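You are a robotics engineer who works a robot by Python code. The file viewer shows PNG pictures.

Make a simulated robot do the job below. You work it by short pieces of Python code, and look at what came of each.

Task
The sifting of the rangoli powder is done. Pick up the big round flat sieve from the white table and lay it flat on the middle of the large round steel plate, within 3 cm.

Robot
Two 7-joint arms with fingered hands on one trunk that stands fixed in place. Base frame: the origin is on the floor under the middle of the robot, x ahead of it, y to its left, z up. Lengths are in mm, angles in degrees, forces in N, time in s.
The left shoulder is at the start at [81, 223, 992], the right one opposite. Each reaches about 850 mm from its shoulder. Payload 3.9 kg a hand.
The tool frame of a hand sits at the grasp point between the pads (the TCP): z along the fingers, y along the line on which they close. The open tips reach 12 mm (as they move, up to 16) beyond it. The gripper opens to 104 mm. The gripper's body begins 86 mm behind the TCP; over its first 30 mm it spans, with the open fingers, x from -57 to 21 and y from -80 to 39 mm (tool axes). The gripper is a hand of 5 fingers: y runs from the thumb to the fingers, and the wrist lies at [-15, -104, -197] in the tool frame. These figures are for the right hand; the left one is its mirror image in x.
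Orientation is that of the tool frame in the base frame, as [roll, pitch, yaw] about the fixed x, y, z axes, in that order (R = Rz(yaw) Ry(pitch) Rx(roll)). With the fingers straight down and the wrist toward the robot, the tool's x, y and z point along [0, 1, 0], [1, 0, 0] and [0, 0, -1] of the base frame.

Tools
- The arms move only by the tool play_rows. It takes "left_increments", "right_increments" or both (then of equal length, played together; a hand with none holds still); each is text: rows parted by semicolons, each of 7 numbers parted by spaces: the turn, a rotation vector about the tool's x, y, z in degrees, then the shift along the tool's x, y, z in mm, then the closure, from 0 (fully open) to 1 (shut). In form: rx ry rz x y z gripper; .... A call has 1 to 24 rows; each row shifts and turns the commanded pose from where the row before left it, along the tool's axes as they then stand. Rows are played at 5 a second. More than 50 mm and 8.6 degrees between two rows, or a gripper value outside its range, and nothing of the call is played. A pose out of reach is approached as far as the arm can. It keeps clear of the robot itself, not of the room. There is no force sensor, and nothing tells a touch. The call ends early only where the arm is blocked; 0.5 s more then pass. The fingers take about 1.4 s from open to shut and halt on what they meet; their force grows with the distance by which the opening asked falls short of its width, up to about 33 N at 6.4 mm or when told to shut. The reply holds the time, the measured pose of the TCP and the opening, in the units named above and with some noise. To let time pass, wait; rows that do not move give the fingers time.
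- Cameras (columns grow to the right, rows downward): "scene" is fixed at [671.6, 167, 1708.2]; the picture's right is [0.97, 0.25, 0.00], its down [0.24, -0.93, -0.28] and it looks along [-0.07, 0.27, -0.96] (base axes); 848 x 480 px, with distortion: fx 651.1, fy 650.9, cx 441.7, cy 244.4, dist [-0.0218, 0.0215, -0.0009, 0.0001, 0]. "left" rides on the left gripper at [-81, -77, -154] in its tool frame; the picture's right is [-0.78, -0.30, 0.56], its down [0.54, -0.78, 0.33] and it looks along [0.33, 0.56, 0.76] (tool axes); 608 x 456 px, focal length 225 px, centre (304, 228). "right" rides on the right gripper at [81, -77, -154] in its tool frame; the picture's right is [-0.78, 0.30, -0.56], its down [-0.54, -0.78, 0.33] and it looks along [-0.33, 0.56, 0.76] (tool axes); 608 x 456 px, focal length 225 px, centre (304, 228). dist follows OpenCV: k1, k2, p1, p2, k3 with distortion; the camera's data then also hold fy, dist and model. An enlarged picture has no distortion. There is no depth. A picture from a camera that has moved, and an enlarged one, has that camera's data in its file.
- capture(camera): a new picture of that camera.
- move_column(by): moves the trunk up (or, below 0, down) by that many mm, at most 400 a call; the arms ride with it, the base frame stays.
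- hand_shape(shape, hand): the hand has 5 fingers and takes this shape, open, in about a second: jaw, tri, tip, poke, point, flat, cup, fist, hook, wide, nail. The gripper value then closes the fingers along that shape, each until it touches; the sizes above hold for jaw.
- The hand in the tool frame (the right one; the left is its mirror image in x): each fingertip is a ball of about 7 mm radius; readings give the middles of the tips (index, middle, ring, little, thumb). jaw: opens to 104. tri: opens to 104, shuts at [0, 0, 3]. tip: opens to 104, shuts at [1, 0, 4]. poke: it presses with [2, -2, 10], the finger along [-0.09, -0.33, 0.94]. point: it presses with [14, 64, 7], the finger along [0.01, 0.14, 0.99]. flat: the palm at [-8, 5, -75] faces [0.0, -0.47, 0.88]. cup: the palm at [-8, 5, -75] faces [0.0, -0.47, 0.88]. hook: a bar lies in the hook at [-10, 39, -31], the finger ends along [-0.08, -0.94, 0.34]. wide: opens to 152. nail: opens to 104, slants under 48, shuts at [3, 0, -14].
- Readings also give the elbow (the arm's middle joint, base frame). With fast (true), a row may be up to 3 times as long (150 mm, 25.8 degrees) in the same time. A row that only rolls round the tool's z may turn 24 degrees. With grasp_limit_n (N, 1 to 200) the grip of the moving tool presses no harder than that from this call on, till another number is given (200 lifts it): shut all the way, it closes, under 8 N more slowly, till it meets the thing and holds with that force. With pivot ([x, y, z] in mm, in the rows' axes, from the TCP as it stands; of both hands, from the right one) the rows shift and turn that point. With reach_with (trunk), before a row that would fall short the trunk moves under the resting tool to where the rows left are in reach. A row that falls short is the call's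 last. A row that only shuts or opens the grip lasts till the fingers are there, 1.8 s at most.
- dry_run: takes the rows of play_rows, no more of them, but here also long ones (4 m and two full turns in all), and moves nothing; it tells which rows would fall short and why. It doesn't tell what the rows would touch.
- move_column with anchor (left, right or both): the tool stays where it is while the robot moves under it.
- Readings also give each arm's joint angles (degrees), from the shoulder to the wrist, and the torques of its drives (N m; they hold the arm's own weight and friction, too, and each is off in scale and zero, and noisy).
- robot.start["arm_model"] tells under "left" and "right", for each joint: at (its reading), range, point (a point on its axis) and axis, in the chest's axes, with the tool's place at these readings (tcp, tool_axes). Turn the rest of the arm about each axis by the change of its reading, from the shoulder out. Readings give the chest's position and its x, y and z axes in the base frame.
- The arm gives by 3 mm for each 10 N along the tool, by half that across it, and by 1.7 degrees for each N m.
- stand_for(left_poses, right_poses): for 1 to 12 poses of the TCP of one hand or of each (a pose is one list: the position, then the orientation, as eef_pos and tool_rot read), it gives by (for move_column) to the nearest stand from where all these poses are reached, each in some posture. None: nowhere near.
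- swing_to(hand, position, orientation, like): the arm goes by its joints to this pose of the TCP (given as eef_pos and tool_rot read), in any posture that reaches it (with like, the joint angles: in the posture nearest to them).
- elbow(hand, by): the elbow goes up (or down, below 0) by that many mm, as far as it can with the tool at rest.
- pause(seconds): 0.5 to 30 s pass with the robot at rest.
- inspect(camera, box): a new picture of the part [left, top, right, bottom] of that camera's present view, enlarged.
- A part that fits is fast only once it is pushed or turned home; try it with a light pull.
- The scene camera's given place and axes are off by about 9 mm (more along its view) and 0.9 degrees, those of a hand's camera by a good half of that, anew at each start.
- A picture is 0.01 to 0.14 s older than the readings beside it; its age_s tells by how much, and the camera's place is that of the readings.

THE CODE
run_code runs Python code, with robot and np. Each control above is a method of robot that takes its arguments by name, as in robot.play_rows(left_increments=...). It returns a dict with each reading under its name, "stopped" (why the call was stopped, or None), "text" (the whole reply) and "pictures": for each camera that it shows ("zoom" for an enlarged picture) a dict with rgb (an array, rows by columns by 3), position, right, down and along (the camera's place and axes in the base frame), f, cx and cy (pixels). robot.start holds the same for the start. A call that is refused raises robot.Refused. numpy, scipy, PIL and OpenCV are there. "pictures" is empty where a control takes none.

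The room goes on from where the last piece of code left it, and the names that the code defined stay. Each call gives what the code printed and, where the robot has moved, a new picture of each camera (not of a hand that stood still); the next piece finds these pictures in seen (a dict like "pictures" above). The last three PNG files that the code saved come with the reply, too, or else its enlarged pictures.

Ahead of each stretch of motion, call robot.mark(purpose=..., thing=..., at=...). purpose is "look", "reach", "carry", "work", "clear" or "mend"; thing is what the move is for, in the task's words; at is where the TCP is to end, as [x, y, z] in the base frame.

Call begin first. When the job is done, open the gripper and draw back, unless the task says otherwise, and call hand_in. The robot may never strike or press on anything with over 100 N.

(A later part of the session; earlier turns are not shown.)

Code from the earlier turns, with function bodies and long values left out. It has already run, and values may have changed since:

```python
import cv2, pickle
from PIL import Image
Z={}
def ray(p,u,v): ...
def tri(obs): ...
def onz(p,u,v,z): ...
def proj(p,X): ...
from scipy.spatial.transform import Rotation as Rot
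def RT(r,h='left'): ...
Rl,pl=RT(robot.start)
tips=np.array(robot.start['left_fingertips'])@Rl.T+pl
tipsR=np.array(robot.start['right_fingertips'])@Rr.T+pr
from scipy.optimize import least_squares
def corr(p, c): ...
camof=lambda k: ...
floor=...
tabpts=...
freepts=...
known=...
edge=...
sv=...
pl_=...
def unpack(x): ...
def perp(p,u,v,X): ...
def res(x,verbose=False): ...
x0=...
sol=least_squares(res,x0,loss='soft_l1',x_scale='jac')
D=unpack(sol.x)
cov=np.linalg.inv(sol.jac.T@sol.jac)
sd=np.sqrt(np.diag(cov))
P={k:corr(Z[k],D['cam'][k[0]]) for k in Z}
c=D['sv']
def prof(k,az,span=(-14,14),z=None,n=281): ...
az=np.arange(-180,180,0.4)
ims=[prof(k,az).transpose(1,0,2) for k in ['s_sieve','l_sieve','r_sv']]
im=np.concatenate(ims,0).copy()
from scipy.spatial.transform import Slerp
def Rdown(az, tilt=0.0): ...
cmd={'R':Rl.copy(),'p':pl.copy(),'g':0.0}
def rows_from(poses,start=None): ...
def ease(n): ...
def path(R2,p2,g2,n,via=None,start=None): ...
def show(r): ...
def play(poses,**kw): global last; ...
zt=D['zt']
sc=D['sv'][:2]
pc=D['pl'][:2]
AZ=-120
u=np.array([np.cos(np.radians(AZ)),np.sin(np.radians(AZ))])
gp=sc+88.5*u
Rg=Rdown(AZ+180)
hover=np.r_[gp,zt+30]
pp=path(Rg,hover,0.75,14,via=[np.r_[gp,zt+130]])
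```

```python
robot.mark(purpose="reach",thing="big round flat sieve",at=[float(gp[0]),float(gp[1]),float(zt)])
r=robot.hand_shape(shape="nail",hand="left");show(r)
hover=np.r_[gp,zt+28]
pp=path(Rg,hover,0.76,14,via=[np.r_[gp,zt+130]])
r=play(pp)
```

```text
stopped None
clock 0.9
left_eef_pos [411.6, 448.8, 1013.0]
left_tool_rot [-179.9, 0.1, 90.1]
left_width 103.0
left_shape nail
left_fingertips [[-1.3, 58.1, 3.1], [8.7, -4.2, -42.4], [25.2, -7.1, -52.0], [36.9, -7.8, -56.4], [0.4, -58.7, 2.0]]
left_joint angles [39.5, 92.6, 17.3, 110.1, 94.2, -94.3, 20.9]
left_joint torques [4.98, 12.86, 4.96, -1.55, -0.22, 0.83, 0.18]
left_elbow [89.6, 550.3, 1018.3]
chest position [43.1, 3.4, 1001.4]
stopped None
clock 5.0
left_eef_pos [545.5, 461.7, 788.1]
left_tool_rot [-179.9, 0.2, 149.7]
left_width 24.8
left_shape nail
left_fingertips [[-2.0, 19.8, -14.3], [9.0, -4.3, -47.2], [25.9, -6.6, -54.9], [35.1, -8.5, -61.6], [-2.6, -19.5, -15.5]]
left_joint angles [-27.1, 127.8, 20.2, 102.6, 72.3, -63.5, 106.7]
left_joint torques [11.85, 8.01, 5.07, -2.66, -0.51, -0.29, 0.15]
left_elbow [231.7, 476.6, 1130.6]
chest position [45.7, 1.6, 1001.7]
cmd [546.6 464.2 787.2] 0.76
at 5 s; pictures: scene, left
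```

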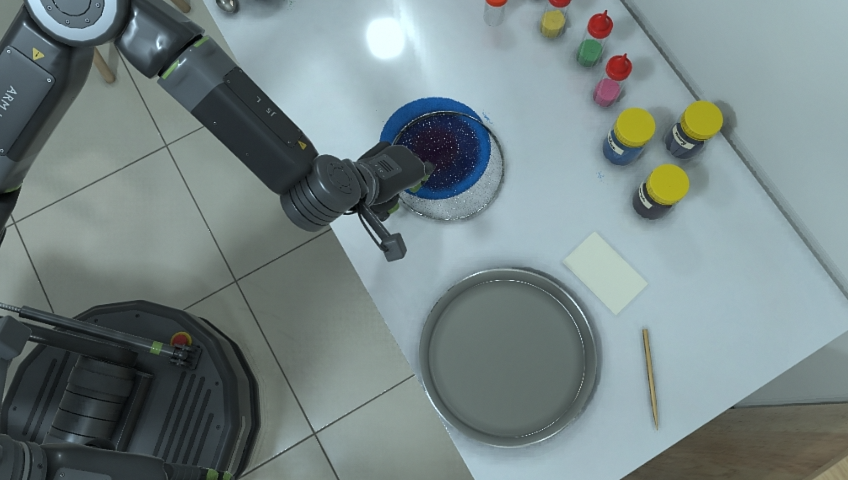

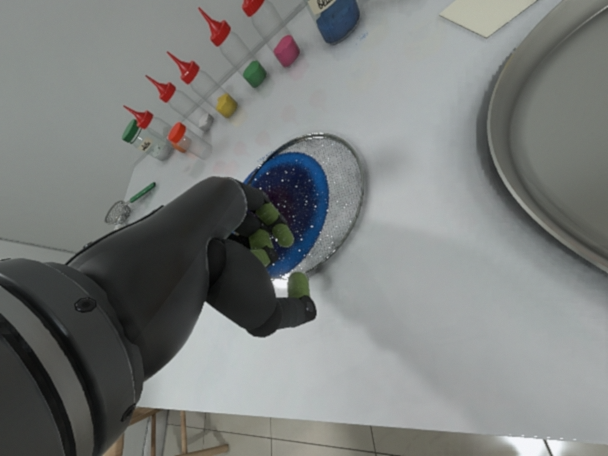

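```python
hov=last
Z['l2_pinch']=robot.inspect(camera="left",box=[245,215,345,325])['pictures']['zoom']
Z['l2_sieve']=robot.inspect(camera="left",box=[235,122,385,290])['pictures']['zoom']
Z['r2_pinch']=robot.inspect(camera="right",box=[0,30,110,140])['pictures']['zoom']
for k in ['l2_pinch','l2_sieve','r2_pinch']:
    v=Z[k];print(k,v['rgb'].shape,{a:b for a,b in v.items() if a!='rgb'})
```

```text
l2_pinch (456, 608, 3) {'position': array([576.9, 353.2, 943. ]), 'right': array([ 0.52, -0.65, -0.55]), 'down': array([-0.85, -0.4 , -0.33]), 'along': array([-0.01,  0.65, -0.76]), 'f': 933.5, 'cx': 341.3, 'cy': 53.9, 'age_s': 0.047}
l2_sieve (456, 608, 3) {'position': array([576.9, 353.2, 943. ]), 'right': array([ 0.52, -0.65, -0.55]), 'down': array([-0.85, -0.4 , -0.33]), 'along': array([-0.01,  0.65, -0.76]), 'f': 611.2, 'cx': 287.7, 'cy': 287.7, 'age_s': 0.047}
r2_pinch (456, 608, 3) {'position': array([ 356.3,  140.5, 1192.9]), 'right': array([ 0.3 , -0.78,  0.56]), 'down': array([-0.78, -0.54, -0.33]), 'along': array([ 0.55, -0.33, -0.76]), 'f': 933.5, 'cx': 1260.2, 'cy': 820.8, 'age_s': 0.035}
at 5 s; pictures: 030_zoom.png, 031_zoom.png, 032_zoom.png
```

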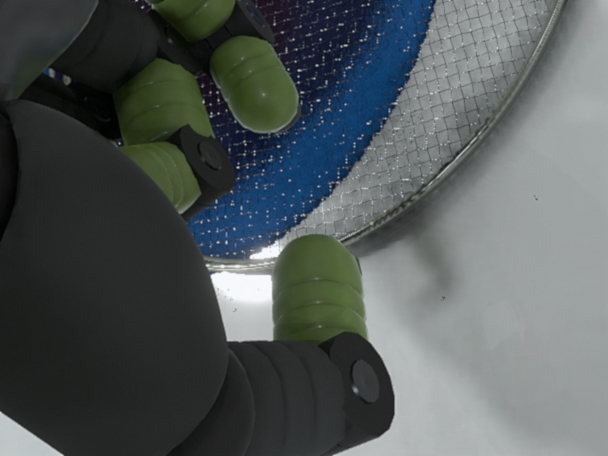

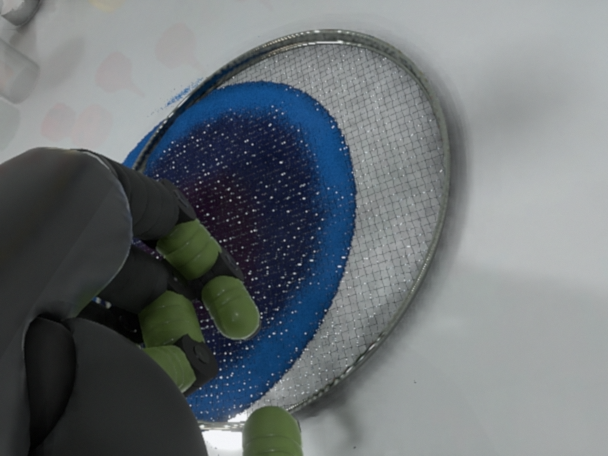

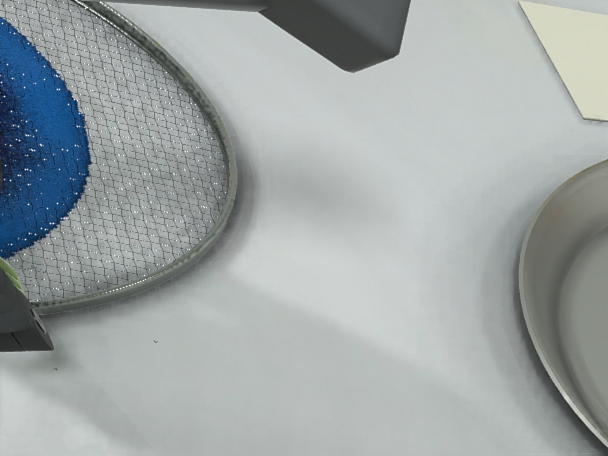

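```python
Z['l2_card']=robot.inspect(camera="left",box=[425,0,545,90])['pictures']['zoom']
Z['l2_far']=robot.inspect(camera="left",box=[285,122,375,190])['pictures']['zoom']
Z['l2_near']=robot.inspect(camera="left",box=[280,225,380,300])['pictures']['zoom']
for k in ['l2_card','l2_far','l2_near']:
    v=Z[k];print(k,v['rgb'].shape,{a:b for a,b in v.items() if a in('f','cx','cy')})
```

```text
l2_card (456, 608, 3) {'f': 1140.9, 'cx': -613.1, 'cy': 1155.2}
l2_far (456, 608, 3) {'f': 1510.0, 'cx': 129.6, 'cy': 710.8}
l2_near (456, 608, 3) {'f': 1369.1, 'cx': 145.9, 'cy': 18.2}
at 5 s; pictures: 033_zoom.png, 034_zoom.png, 035_zoom.png
```

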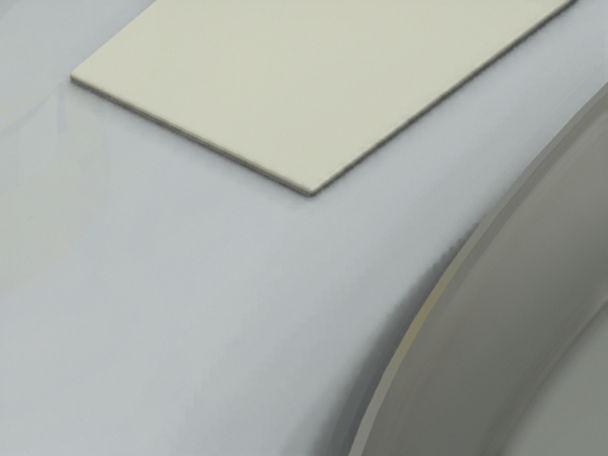

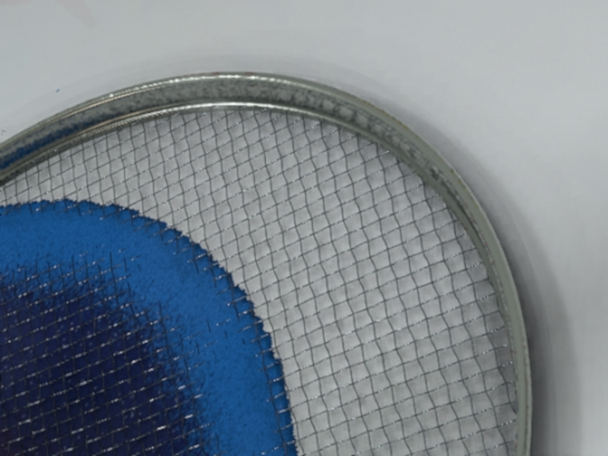

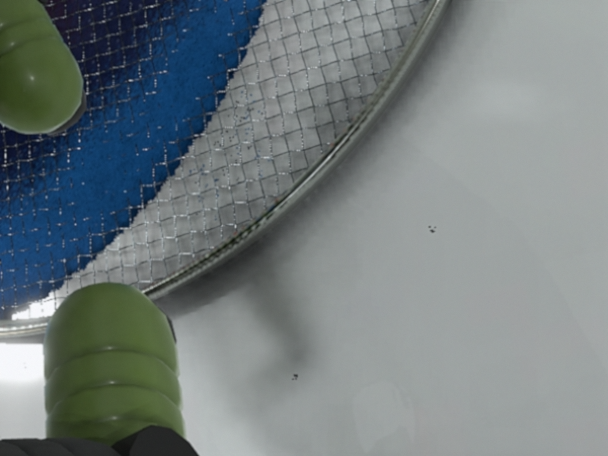

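```python
Rh,ph=RT(hov);tips2=np.array(hov['left_fingertips'])@Rh.T+ph
tabpts['c1'].append(('l2_card',71,74));tabpts['c2'].append(('l2_card',311,190))
tabpts['A']=[('l2_near',432,229),('r2_pinch',155,341),('s_sieve',303,462),('l_sieve',510,183),('r_sv',227,436)]
tabpts['B']=[('l2_near',295,377),('r2_pinch',56,368),('s_sieve',240,430),('l_sieve',501,226)]
known+= [('l2_pinch',268,102,tips2[0]),('l2_pinch',316,275,tips2[4])]
sv=[('s_sieve',415,44),('s_sieve',205,240),('s_sieve',633,245),('s_sieve',430,442),('s_top',420,125),('s_top',100,217),
    ('l_sv2',280,343),('l_sv2',48,110),('l_sv2',120,283),('l_sieve',325,34),('r_sv',342,200),('r_sv',30,385),('r_sv',200,347),
    ('l2_far',235,76),('l2_far',90,104),('l2_far',527,400),('l2_near',25,327),('l2_near',220,253),('l2_near',400,66)]
def getP(d,k):
    c=d['cam'][k[0]].copy()
    if k.startswith('l2'): c=c+d['n2']
    if k.startswith('l_'): c=c+d['n1']
    return corr(Z[k],c)
def unpack(x):
    d={'cam':{'s':x[0:6],'l':x[6:12],'r':x[12:18]},'grid':x[18:22],'zt':x[22],'edge':x[23:25],'sv':x[25:29],'pl':x[29:33]}
    i=33;d['tp']={};d['fp']={}
    for k in tabpts: d['tp'][k]=np.r_[x[i:i+2],x[22]];i+=2
    for k in freepts: d['fp'][k]=x[i:i+3];i+=3
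    d['n1']=x[i:i+6];d['n2']=x[i+6:i+12]
    return d
def res(x,verbose=False):
    d=unpack(x);P={k:getP(d,k) for k in Z};r=[]
    for c,(sr,st) in {'s':(0.6,7),'l':(0.35,4.5),'r':(0.35,4.5)}.items():
        r+=list(d['cam'][c][:3]/sr)+list(d['cam'][c][3:]/st)
    for n_ in ('n1','n2'): r+=list(d[n_][:3]/0.1)+list(d[n_][3:]/0.4)
    ox,oy,s,th=d['grid'];a=s*np.array([np.cos(th),np.sin(th)]);b=np.array([a[1],-a[0]])
    def add(k,u,v,X,px=1.0,mm=0.2,tag=''):
        e,dist=perp(P[k],u,v,X);sg=np.hypot(px*dist/P[k]['f'],mm);r.extend(e/sg)
        if verbose and tag!='floor': print(tag,k,round(np.linalg.norm(e),1),round(sg,1),end=' | ')
    for k,u,v,i,j in floor: add(k,u,v,np.r_[np.array([ox,oy])+i*a+j*b,0],tag='floor')
    for n,ob in tabpts.items():
        for k,u,v in ob: add(k,u,v,d['tp'][n]+[0,0,1.0*(n in('c1','c2','c3','c4'))],tag=n,mm=0.3)
    for n,ob in freepts.items():
        for k,u,v in ob: add(k,u,v,d['fp'][n],px=1.5,tag=n)
    for k,u,v,X in known: add(k,u,v,X,px=4,mm=1.0,tag='tip')
    n=np.array([np.cos(d['edge'][0]),np.sin(d['edge'][0])])
    for k,u,v in edge:
        e=onz(P[k],u,v,d['zt'])[:2]@n-d['edge'][1];r.append(e/2.0)
    for nm,ob in (('sv',sv),('pl',pl_)):
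        c=d[nm]
        for k,u,v in ob:
            e=np.linalg.norm(onz(P[k],u,v,c[2])[:2]-c[:2])-c[3];r.append(e/(0.6 if nm=='sv' else 1.0))
            if verbose and nm=='sv': print(nm,k,round(e,1),end=' | ')
    return np.array(r)
x1=np.r_[sol.x[:43],565,440,540,445,sol.x[43:],np.zeros(12)]
sol2=least_squares(res,x1,loss='soft_l1',x_scale='jac')
D=unpack(sol2.x);res(sol2.x,True)
sd=np.sqrt(np.diag(np.linalg.inv(sol2.jac.T@sol2.jac)))
print();print(D);print('sd zt',sd[22],'sv',sd[25:29],'pl',sd[29:33],sol2.cost)
P={k:getP(D,k) for k in Z}
```

```text
c1 s_card 0.2 0.5 | c1 l_card 1.1 0.9 | c1 r_card 0.5 1.2 | c1 l2_card 0.1 0.4 | c2 s_card 0.2 0.5 | c2 l_card 0.5 0.8 | c2 r_card 0.6 1.2 | c2 l2_card 0.2 0.4 | c3 s_card 0.1 0.5 | c3 l_card 0.5 0.9 | c3 r_card 0.5 1.2 | c4 s_card 0.1 0.5 | c4 l_card 0.4 0.9 | c4 r_card 1.7 1.3 | corner l_corner 0.4 0.8 | corner r_card 1.0 1.1 | A l2_near 0.1 0.3 | A r2_pinch 0.2 0.7 | A s_sieve 0.5 0.5 | A l_sieve 24.5 0.5 | A r_sv 0.2 0.5 | B l2_near 0.0 0.3 | B r2_pinch 0.6 0.7 | B s_sieve 0.7 0.5 | B l_sieve 16.0 0.5 | tip s_plate 0.2 1.0 | tip l_card 0.3 1.4 | tip r_card 0.2 1.9 | butt s_plate 0.7 1.0 | butt l_card 0.9 1.4 | butt r_card 0.7 1.9 | tip s_hand 0.8 1.5 | tip s_hand 0.6 1.6 | tip l_fing 1.3 1.1 | tip l_fing 1.4 1.2 | tip l_fing 0.8 1.2 | tip l_thumb 0.2 1.1 | tip r_fing 0.6 1.1 | tip r_fing 0.7 1.1 | tip r_fing 1.2 1.1 | tip r_thumb 2.5 1.1 | tip l2_pinch 1.4 1.3 | tip l2_pinch 0.5 1.2 | sv s_sieve 0.1 | sv s_sieve -0.2 | sv s_sieve 0.3 | sv s_sieve -0.5 | sv s_top 0.6 | sv s_top 0.5 | sv l_sv2 -0.3 | sv l_sv2 -0.3 | sv l_sv2 -1.0 | sv l_sieve 0.2 | sv r_sv -0.1 | sv r_sv 0.5 | sv r_sv -0.8 | sv l2_far -0.1 | sv l2_far -0.1 | sv l2_far 0.2 | sv l2_near 0.0 | sv l2_near 0.4 | sv l2_near -0.0 | 
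{'cam': {'s': array([-0.94,  0.13, -0.02,  7.22,  1.17, 10.95]), 'l': array([0.02, 0.08, 0.17, 2.59, 5.03, 0.04]), 'r': array([ 0.24, -0.57,  0.23,  2.93,  0.71,  9.59])}, 'grid': array([380.99,  60.27, 453.  ,   0.79]), 'zt': np.float64(757.2550687613333), 'edge': array([  0.79, 600.16]), 'sv': array([590.  , 540.7 , 763.99,  88.74]), 'pl': array([747.27, 280.7 , 778.65, 123.28]), 'tp': {'c1': array([833.02, 496.2 , 757.26]), 'c2': array([795.44, 437.8 , 757.26]), 'c3': array([887.74, 378.51, 757.26]), 'c4': array([925.57, 436.86, 757.26]), 'corner': array([816.83,  37.19, 757.26]), 'A': array([568.25, 437.68, 757.26]), 'B': array([539.29, 444.14, 757.26])}, 'fp': {'tip': array([973.15, 234.78, 761.64]), 'butt': array([932.05, 368.18, 761.29])}, 'n1': array([-0.01,  0.03, -0.08,  0.12,  0.05, -0.03]), 'n2': array([ 0.01, -0.03,  0.11, -0.1 , -0.02,  0.03])}
sd zt 1.25748972990491 sv [0.75 0.91 1.28 0.31] pl [1.32 1.03 1.49 0.44] 140.60075643795975
at 5 s; pictures: none, as the robot has not moved
```

```python
tabpts['A']=[o for o in tabpts['A'] if o[0]!='l_sieve'];tabpts['B']=[o for o in tabpts['B'] if o[0]!='l_sieve']
sol2=least_squares(res,sol2.x,loss='soft_l1',x_scale='jac')
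D=unpack(sol2.x);P={k:getP(D,k) for k in Z}
print(D['zt'],D['sv'],D['pl'],D['cam'],sol2.cost)
c=D['sv'];zt=D['zt']
def rad(k,u,v,z): X=onz(P[k],u,v,z);return np.linalg.norm(X[:2]-c[:2]).round(2),np.degrees(np.arctan2(X[1]-c[1],X[0]-c[0])).round(0)
for nm,(u_,v_) in {'bead top':(235,71),'bead c':(235,76),'bead bot':(235,81),'ring top':(235,102),'ring c':(235,105),'ring bot':(235,111)}.items():
    print(nm,[ (z,rad('l2_far',u_,v_,zt+z)[0]) for z in (0,1,2,4,6,7,8)])
# finger geometry in tool frame
def tool(X): return ((X-ph)@Rh).round(1)
def on_tool_x(k,u_,v_,x):
    o,d=ray(P[k],u_,v_);ot=(o-ph)@Rh;dt=d@Rh;return (ot+dt*(x-ot[0])/dt[0]).round(1)
print('thumb joint',[on_tool_x('l2_pinch',365,380,x) for x in (-9,-11,-13)])
print('thumb ball',on_tool_x('l2_pinch',316,275,-2.6),'axis',on_tool_x('l2_pinch',320,335,-2.6))
print('index ball',on_tool_x('l2_pinch',268,102,-2),'axis',on_tool_x('l2_pinch',243,60,-2))
print('index nail',[on_tool_x('l2_near',68,128,x) for x in (-2,-5,-7)],[on_tool_x('l2_near',86,105,x) for x in (-2,-5,-7)])
print('thumb nail',[on_tool_x('l2_near',171,320,x) for x in (-2,-5,-7)],[on_tool_x('l2_near',175,340,x) for x in (-2,-5,-7)])
Z['l2_idx']=robot.inspect(camera="left",box=[258,208,312,254])['pictures']['zoom']
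Z['s2_hand']=robot.inspect(camera="scene",box=[370,150,460,235])['pictures']['zoom']
```

```text
759.3438698682569 [590.26 539.93 764.91  88.79] [746.75 279.87 779.67 123.18] {'s': array([-0.88,  0.2 ,  0.04,  5.74,  2.69, 11.31]), 'l': array([ 0.16,  0.07,  0.2 ,  2.87,  5.52, -1.01]), 'r': array([ 0.19, -0.52,  0.34,  2.87,  0.38,  9.59])} 21.174189282745026
bead top [(0, np.float64(94.37)), (1, np.float64(93.54)), (2, np.float64(92.73)), (4, np.float64(91.13)), (6, np.float64(89.59)), (7, np.float64(88.83)), (8, np.float64(88.09))]
bead c [(0, np.float64(93.29)), (1, np.float64(92.47)), (2, np.float64(91.67)), (4, np.float64(90.1)), (6, np.float64(88.57)), (7, np.float64(87.83)), (8, np.float64(87.1))]
bead bot [(0, np.float64(92.21)), (1, np.float64(91.4)), (2, np.float64(90.61)), (4, np.float64(89.06)), (6, np.float64(87.57)), (7, np.float64(86.84)), (8, np.float64(86.12))]
ring top [(0, np.float64(87.75)), (1, np.float64(86.99)), (2, np.float64(86.25)), (4, np.float64(84.81)), (6, np.float64(83.42)), (7, np.float64(82.74)), (8, np.float64(82.08))]
ring c [(0, np.float64(87.12)), (1, np.float64(86.37)), (2, np.float64(85.64)), (4, np.float64(84.21)), (6, np.float64(82.83)), (7, np.float64(82.17)), (8, np.float64(81.51))]
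ring bot [(0, np.float64(85.87)), (1, np.float64(85.14)), (2, np.float64(84.42)), (4, np.float64(83.02)), (6, np.float64(81.68)), (7, np.float64(81.03)), (8, np.float64(80.39))]
thumb joint [array([ -9. , -42.6, -21.9]), array([-11. , -43.8, -25.4]), array([-13. , -44.9, -29. ])]
thumb ball [ -2.6 -20.2 -15.6] axis [ -2.6 -32.  -20.3]
index ball [ -2.   19.8 -12. ] axis [ -2.   28.9 -16.6]
index nail [array([-2. , 14.6, -7.5]), array([ -5. ,  10.9, -12.9]), array([ -7. ,   8.4, -16.5])] [array([-2. , 21.1, -0.2]), array([-5. , 17.2, -5.9]), array([-7. , 14.6, -9.7])]
thumb nail [array([ -2. , -13.4,   3. ]), array([ -5. , -16. ,  -2.8]), array([ -7. , -17.8,  -6.7])] [array([ -2. , -16.5,   2.2]), array([ -5. , -19. ,  -3.6]), array([ -7. , -20.7,  -7.5])]
at 5 s; pictures: 036_zoom.png, 037_zoom.png
```

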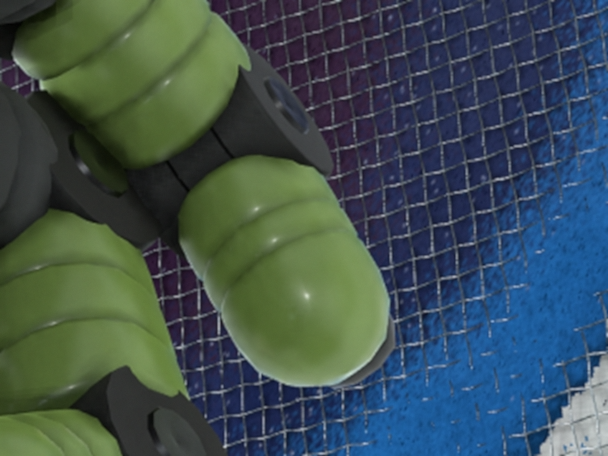

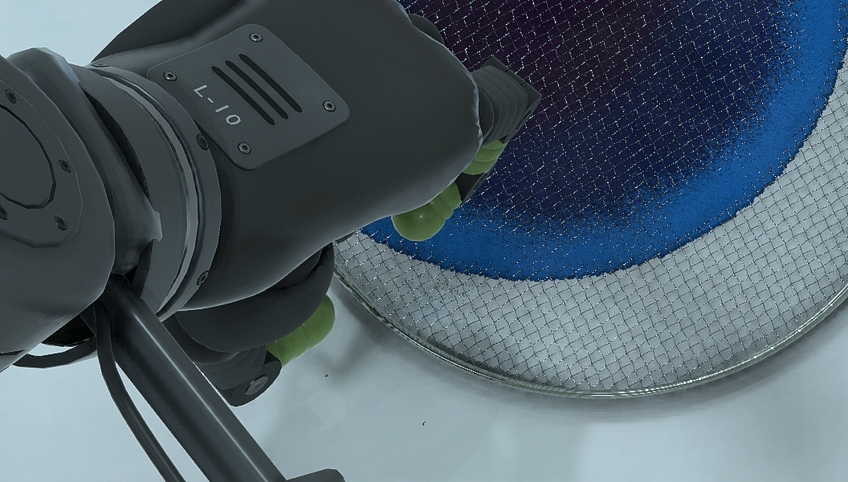

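```python
sc=D['sv'][:2].copy();pc=D['pl'][:2].copy();zt=D['zt']
cmd['R'],cmd['p']=Rh.copy(),ph.copy()
TILT=-5.0
Rg=Rdown(60,TILT)
pin=np.array([-2.5,0,-14.8])
tgt=np.r_[sc+88.2*u,zt+7.6]-Rg@pin
print(tgt)
robot.mark(purpose="reach",thing="big round flat sieve",at=[float(t) for t in tgt])
r=play(path(Rg,tgt,0.85,7,via=[tgt+[0,0,14]]))
Rm,pm=RT(r);print('tips',(np.array(r['left_fingertips'])@Rm.T+pm)[[0,4]])
z=robot.inspect(camera="left",box=[255,225,345,300])['pictures']['zoom']
z2=robot.inspect(camera="scene",box=[370,160,450,225])['pictures']['zoom']
z3=robot.inspect(camera="right",box=[0,70,60,125])['pictures']['zoom']
```

```text
[544.64 465.92 752.2 ]
stopped None
clock 6.6
left_eef_pos [546.0, 466.8, 754.4]
left_tool_rot [175.1, -0.1, 150.2]
left_width 16.2
left_shape nail
left_fingertips [[-3.1, 15.0, -13.1], [9.0, -4.3, -47.2], [25.9, -6.6, -54.9], [37.3, -8.3, -61.8], [-3.2, -14.9, -15.0]]
left_joint angles [-32.8, 129.4, 19.1, 104.4, 62.5, -63.1, 117.5]
left_joint torques [11.76, 6.58, 3.63, -2.55, -0.4, -0.45, 0.11]
left_elbow [247.6, 471.1, 1122.3]
chest position [45.6, 1.3, 1001.8]
cmd [544.6 465.9 752.2] 0.85
tips [[555.58 477.24 768.73]
 [540.78 451.2  768.07]]
at 7 s; pictures: scene, left, 039_zoom.png, 040_zoom.png, 041_zoom.png
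```

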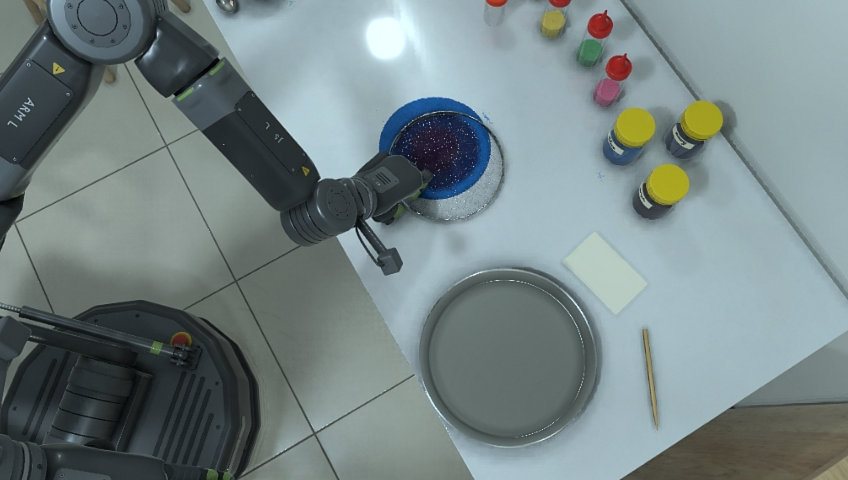

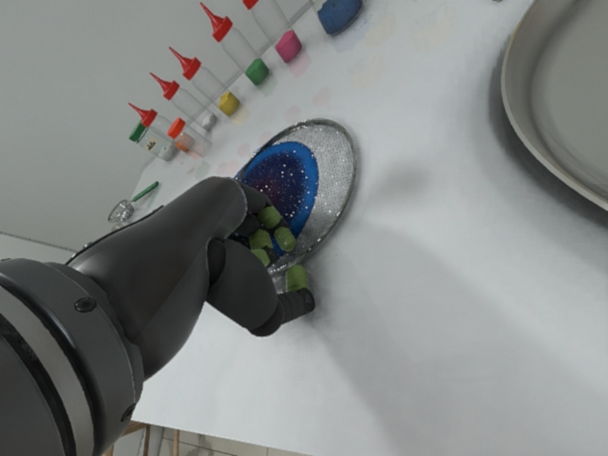

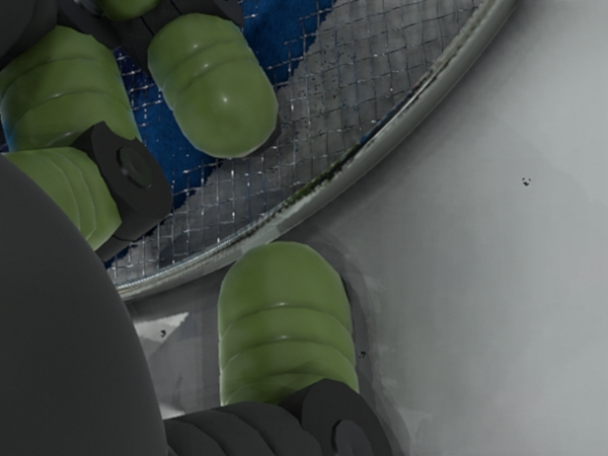

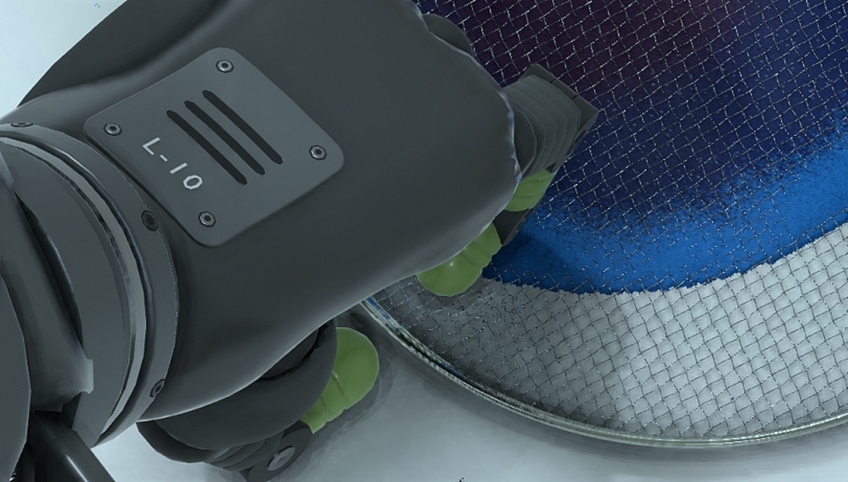

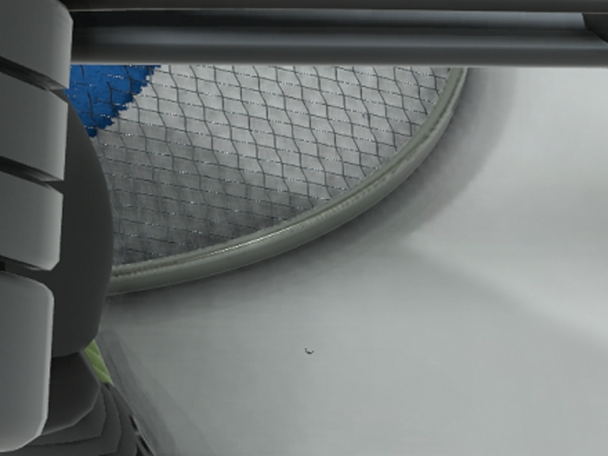

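```python
dn=last
Z3={'l3':z,'s3':z2}
Z3['s3_sieve']=robot.inspect(camera="scene",box=[375,100,520,230])['pictures']['zoom']
Z3['l3_sieve']=robot.inspect(camera="left",box=[235,110,385,290])['pictures']['zoom']
Pl=corr(z,D['cam']['l'])
print('speck A',onz(Pl,526,181,zt),D['tp']['A'],' B',onz(Pl,363,353,zt),D['tp']['B'])
print(tri([(Pl,526,181),(P['l2_near'],432,229),(P['r_sv'],227,436),(P['s_sieve'],303,462)]))
def circ(cx,cy,z_,r_,n=240):
    a=np.linspace(0,2*np.pi,n);return np.stack([cx+r_*np.cos(a),cy+r_*np.sin(a),np.full(n,z_)],1)
def overlay(p,sets,name):
    im=p['rgb'].copy()
    for X,col in sets:
        for uu,vv in proj(p,X):
            if abs(uu)<5000 and abs(vv)<5000: cv2.circle(im,(int(round(uu)),int(round(vv))),1,col,-1)
    Image.fromarray(im).save(name)
c=D['sv']
T=(np.array(dn['left_fingertips'])@Rm.T+pm)[[0,4]]
overlay(Pl,[(circ(*c),(255,0,0)),(T,(255,255,0))],'o1.png')
overlay(corr(Z3['s3_sieve'],D['cam']['s']),[(circ(*c,n=90),(255,0,0)),(T,(255,255,0))],'o2.png')
overlay(corr(Z3['l3_sieve'],D['cam']['l']),[(circ(*c,n=90),(255,0,0)),(T,(255,255,0))],'o3.png')
```

```text
speck A [568.18 437.25 759.34] [568.66 436.13 759.34]  B [539.48 443.55 759.34] [540.03 442.57 759.34]
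(array([568.5, 436.1, 759.9]), [0.7, 0.3, 0.4, 0.3])
at 7 s; pictures: o1.png, o2.png, o3.png
```

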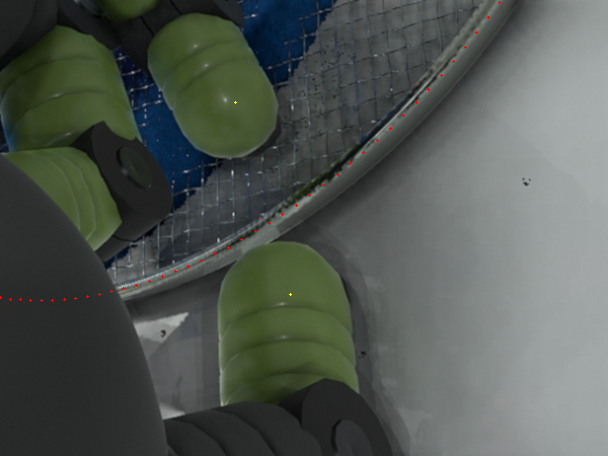

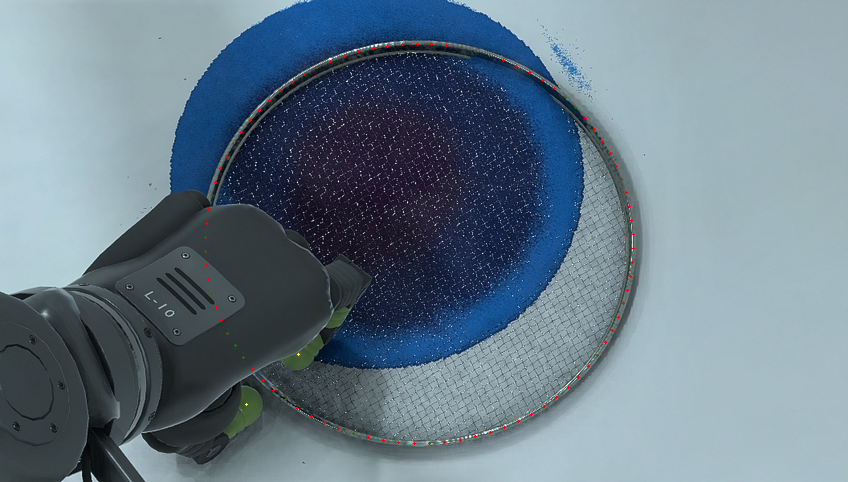

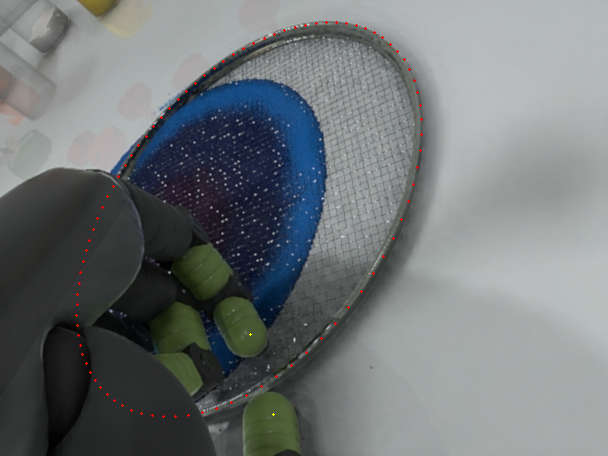

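```python
p2=cmd['p']+np.r_[1.3*u,-0.8]
r=play([(Rg,p2,0.87),(Rg,p2,1.0)],grasp_limit_n=20)
Rm,pm=RT(r);print('tips',(np.array(r['left_fingertips'])@Rm.T+pm)[[0,4]])
z=robot.inspect(camera="left",box=[255,225,345,300])['pictures']['zoom']
z2=robot.inspect(camera="scene",box=[375,100,520,230])['pictures']['zoom']
z3=robot.inspect(camera="left",box=[235,110,385,290])['pictures']['zoom']
T=(np.array(r['left_fingertips'])@Rm.T+pm)[[0,4]]
overlay(corr(z,D['cam']['l']),[(circ(*c),(255,0,0)),(T,(255,255,0))],'o1.png')
overlay(corr(z2,D['cam']['s']),[(circ(*c,n=90),(255,0,0)),(T,(255,255,0))],'o2.png')
overlay(corr(z3,D['cam']['l']),[(circ(*c,n=90),(255,0,0)),(T,(255,255,0))],'o3.png')
```

```text
stopped None
clock 7.8
left_eef_pos [544.7, 463.9, 754.2]
left_tool_rot [175.0, 0.0, 150.1]
left_width 3.9
left_shape nail
left_fingertips [[-3.4, 8.0, -16.6], [9.1, -4.3, -56.0], [24.4, -6.9, -62.6], [35.7, -7.9, -69.3], [-2.4, -5.4, -16.9]]
left_joint angles [-32.9, 129.5, 19.2, 104.6, 62.3, -63.2, 117.9]
left_joint torques [10.68, 6.05, 3.13, -2.34, -0.13, -0.32, 0.02]
left_elbow [251.8, 469.1, 1123.7]
chest position [45.4, 1.1, 1001.8]
cmd [544.  464.8 751.4] 1.0
tips [[550.9  467.86 771.43]
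 [543.36 456.76 770.57]]
at 8 s; pictures: scene, left, o1.png, o2.png, o3.png
```

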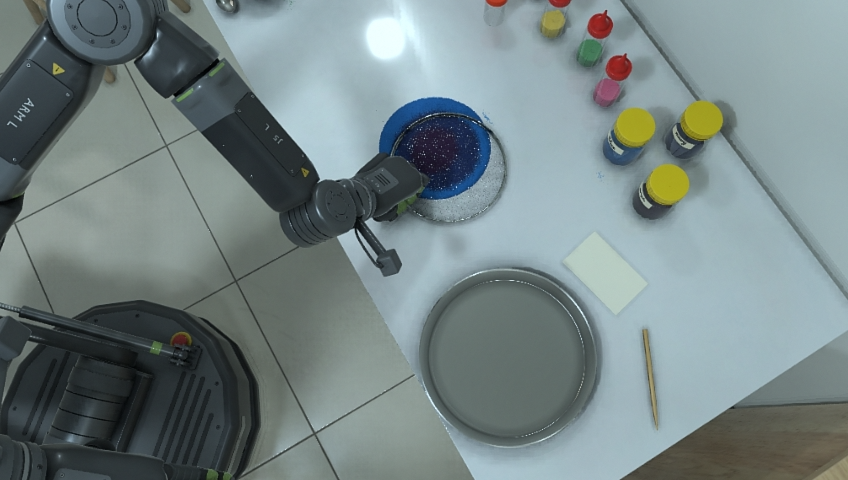

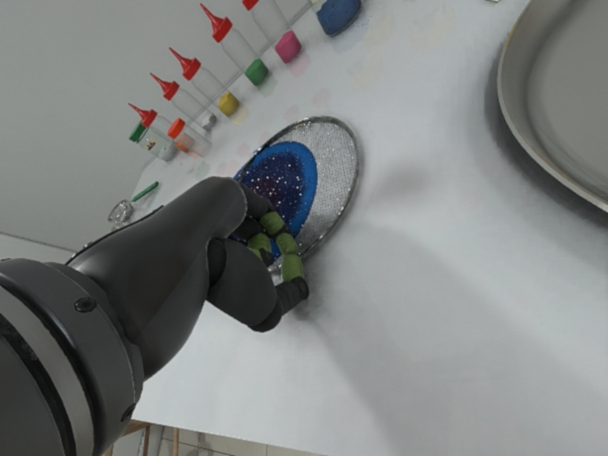

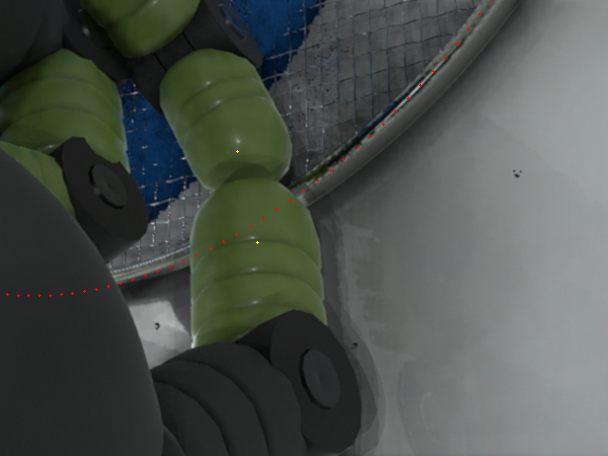

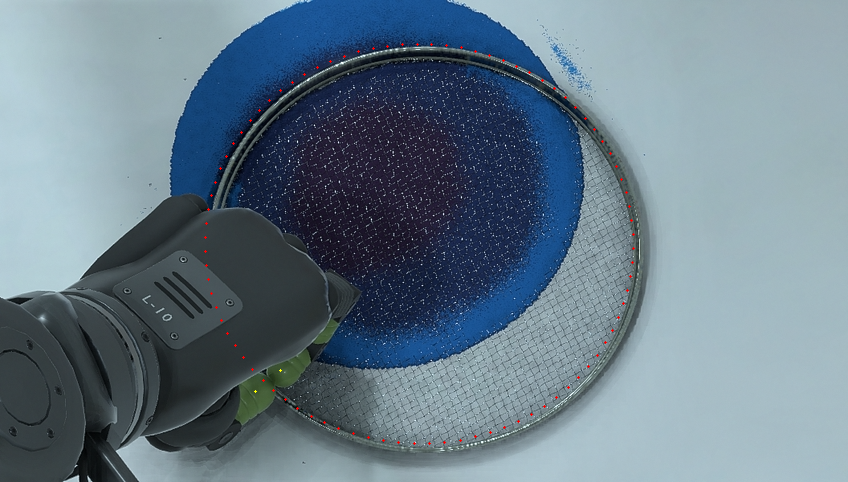

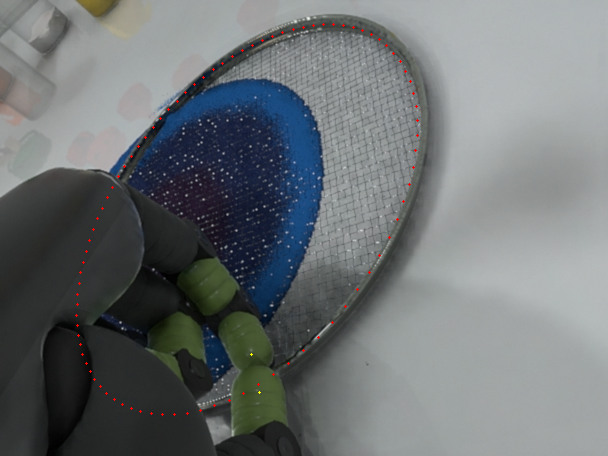

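```python
shut=last
robot.mark(purpose="carry",thing="big round flat sieve",at=[float(pc[0]-88*np.cos(np.radians(20))),float(pc[1]-88*np.sin(np.radians(20))),float(zt-4)])
p0=cmd['p'].copy()
r=play([(Rg,p0+[0,0,h],1.0) for h in (4,10,16,20)])
def look(r,boxes=([255,225,345,300],[375,100,520,230],[235,90,395,290])):
    global z,z2,z3,Rm,pm,T
    Rm,pm=RT(r);T=(np.array(r['left_fingertips'])@Rm.T+pm)[[0,4]];print('tips',T)
    z=robot.inspect(camera="left",box=boxes[0])['pictures']['zoom']
    z2=robot.inspect(camera="scene",box=boxes[1])['pictures']['zoom']
    z3=robot.inspect(camera="left",box=boxes[2])['pictures']['zoom']
    overlay(corr(z,D['cam']['l']),[(circ(*c),(255,0,0)),(T,(255,255,0))],'o1.png')
    overlay(corr(z2,D['cam']['s']),[(circ(*c,n=90),(255,0,0)),(T,(255,255,0))],'o2.png')
    overlay(corr(z3,D['cam']['l']),[(circ(*c,n=90),(255,0,0)),(T,(255,255,0))],'o3.png')
look(r)
```

```text
stopped None
clock 9.1
left_eef_pos [543.9, 464.0, 770.7]
left_tool_rot [175.2, -0.1, 150.2]
left_width 0.0
left_shape nail
left_fingertips [[-3.6, 6.3, -13.8], [9.2, -3.4, -57.9], [25.2, -3.6, -66.2], [36.8, -6.2, -69.4], [-3.3, -5.6, -15.4]]
left_joint angles [-30.0, 129.1, 19.2, 105.2, 64.3, -64.5, 115.5]
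left_joint torques [12.38, 8.53, 4.56, -2.94, -0.69, -0.43, 0.22]
left_elbow [241.6, 469.6, 1128.1]
chest position [45.7, 1.6, 1001.7]
cmd [544.  464.8 771.4] 1.0
tips [[549.59 466.64 784.97]
 [543.37 456.39 785.57]]
at 9 s; pictures: scene, left, o1.png, o2.png, o3.png
```

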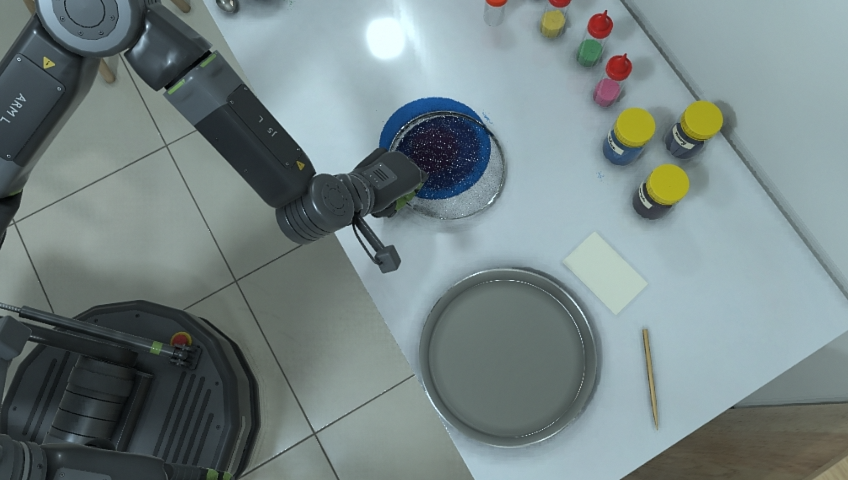

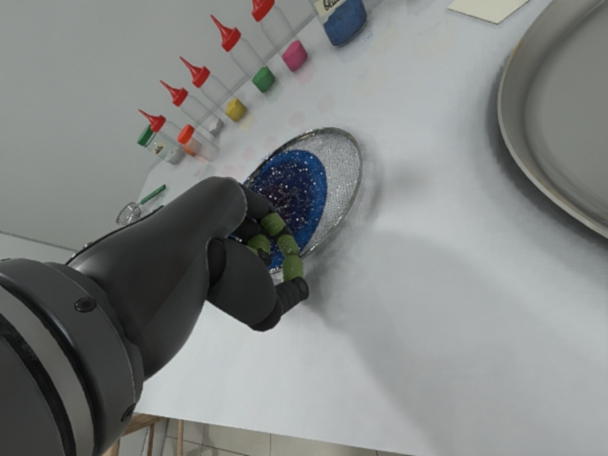

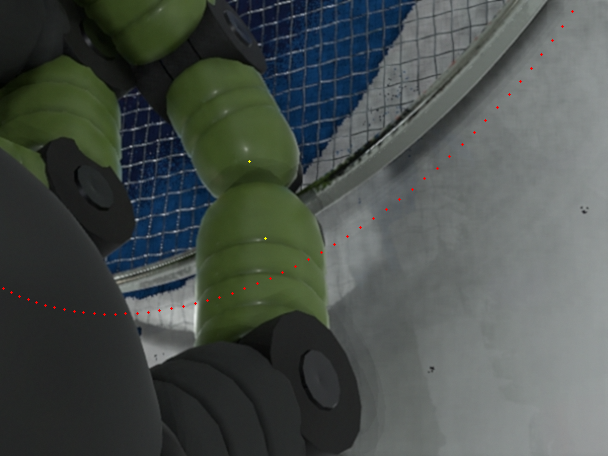

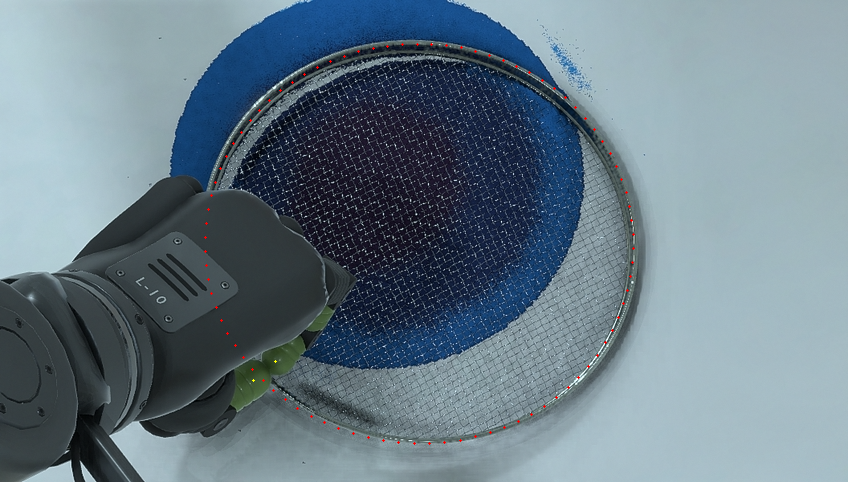

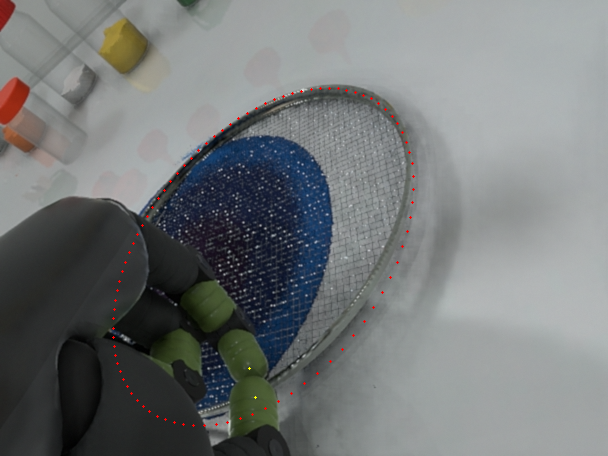

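```python
lift1=last
def sieve_pts(x,r_=None,n=360,dz=0):
    r_=D['sv'][3] if r_ is None else r_
    Rs=Rot.from_rotvec([x[3],x[4],0],degrees=True).as_matrix()
    a=np.linspace(0,2*np.pi,n,endpoint=False)
    return np.stack([r_*np.cos(a),r_*np.sin(a),np.full(n,dz)],1)@Rs.T+x[:3]
def fit_sieve(obs,x0):
    def f(x):
        Rs=Rot.from_rotvec([x[3],x[4],0],degrees=True).as_matrix();nn=Rs[:,2];out=[]
        for p,uu,vv in obs:
            o,d=ray(p,uu,vv);X=o+d*((x[:3]-o)@nn)/(d@nn)
            out.append(np.linalg.norm(X-x[:3])-D['sv'][3])
        return np.array(out)
    s=least_squares(f,x0,loss='soft_l1');return s.x,f(s.x)
A,B,C=corr(z,D['cam']['l']),corr(z2,D['cam']['s']),corr(z3,D['cam']['l'])
obs=[(A,150,272),(A,330,180),(A,420,110),(A,500,20),(B,415,43),(B,260,103),(B,215,180),(B,560,93),(B,635,250),(B,430,440),(B,330,417),(B,575,380),(C,330,87),(C,408,165),(C,230,127),(C,350,298)]
xs,e=fit_sieve(obs,np.r_[sc,772,0,0]);print(xs,e)
X=sieve_pts(xs);print('low/high',X[X[:,2].argmin()],X[X[:,2].argmax()])
m=T.mean(0);i=np.linalg.norm(X-m,axis=1).argmin();print('bead in tool',(X[i]-pm)@Rm, lift1['left_fingertips'])
overlay(A,[(X,(255,0,0))],'o1.png');overlay(B,[(X[::4],(255,0,0))],'o2.png')
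zz=robot.inspect(camera="left",box=[275,238,325,276])['pictures']['zoom'];Image.fromarray(np.clip(zz['rgb']*1.8,0,255).astype(np.uint8)).save('o3.png')
```

```text
[591.36 539.92 770.12  -3.35   3.24] [ 0.18 -0.04  0.46 -0.12 -0.19  0.11 -0.62  0.65  0.04  1.21  0.45 -0.49
 -0.38 -0.    0.02 -2.63]
low/high [652.84 603.58 762.9 ] [529.88 476.26 777.34]
bead in tool [-3.2   1.48 -6.33] [[-3.6, 6.3, -13.8], [9.2, -3.4, -57.9], [25.2, -3.6, -66.2], [36.8, -6.2, -69.4], [-3.3, -5.6, -15.4]]
at 9 s; pictures: o1.png, o2.png, o3.png
```

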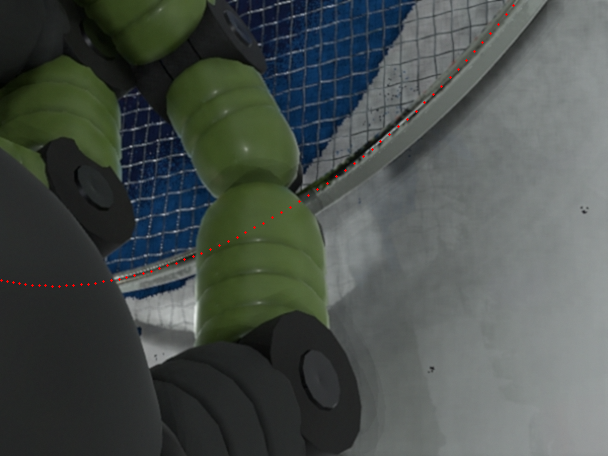

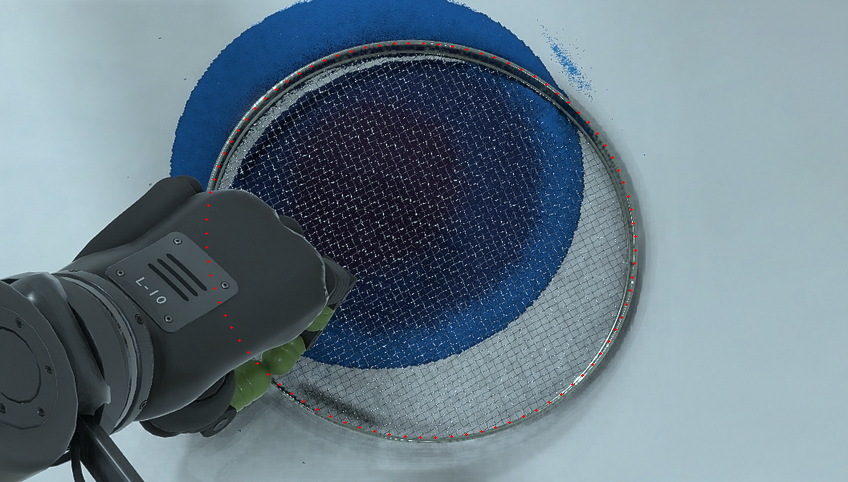

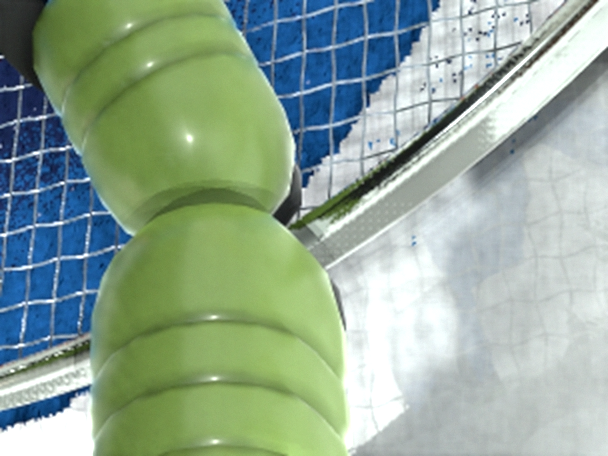

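```python
piv=np.array([-3.2,1.0,-6.5])
b0=cmd['p']+cmd['R']@piv
def pose_at(b,az,tilt,g=1.0):
    R=Rdown(az,tilt);return (R,np.array(b)-R@piv,g)
r=play([pose_at(b0+[0,0,8*s],60,-5-10*s) for s in ease(5)],grasp_limit_n=200)
look(r)
```

```text
stopped None
clock 10.5
left_eef_pos [544.3, 466.2, 779.3]
left_tool_rot [164.8, -0.1, 150.2]
left_width 0.0
left_shape nail
left_fingertips [[-3.8, 6.9, -12.8], [9.2, -3.4, -57.9], [25.2, -3.6, -66.2], [36.8, -6.2, -69.4], [-3.1, -5.8, -15.0]]
left_joint angles [-31.1, 132.2, 17.9, 110.0, 53.8, -70.7, 126.7]
left_joint torques [11.92, 7.64, 4.81, -2.39, -0.82, -0.78, 0.25]
left_elbow [254.6, 461.8, 1135.7]
chest position [45.8, 1.6, 1001.7]
cmd [544.6 465.8 779.4] 1.0
tips [[549.26 467.17 793.45]
 [542.27 456.38 792.25]]
at 11 s; pictures: scene, left, o1.png, o2.png, o3.png
```

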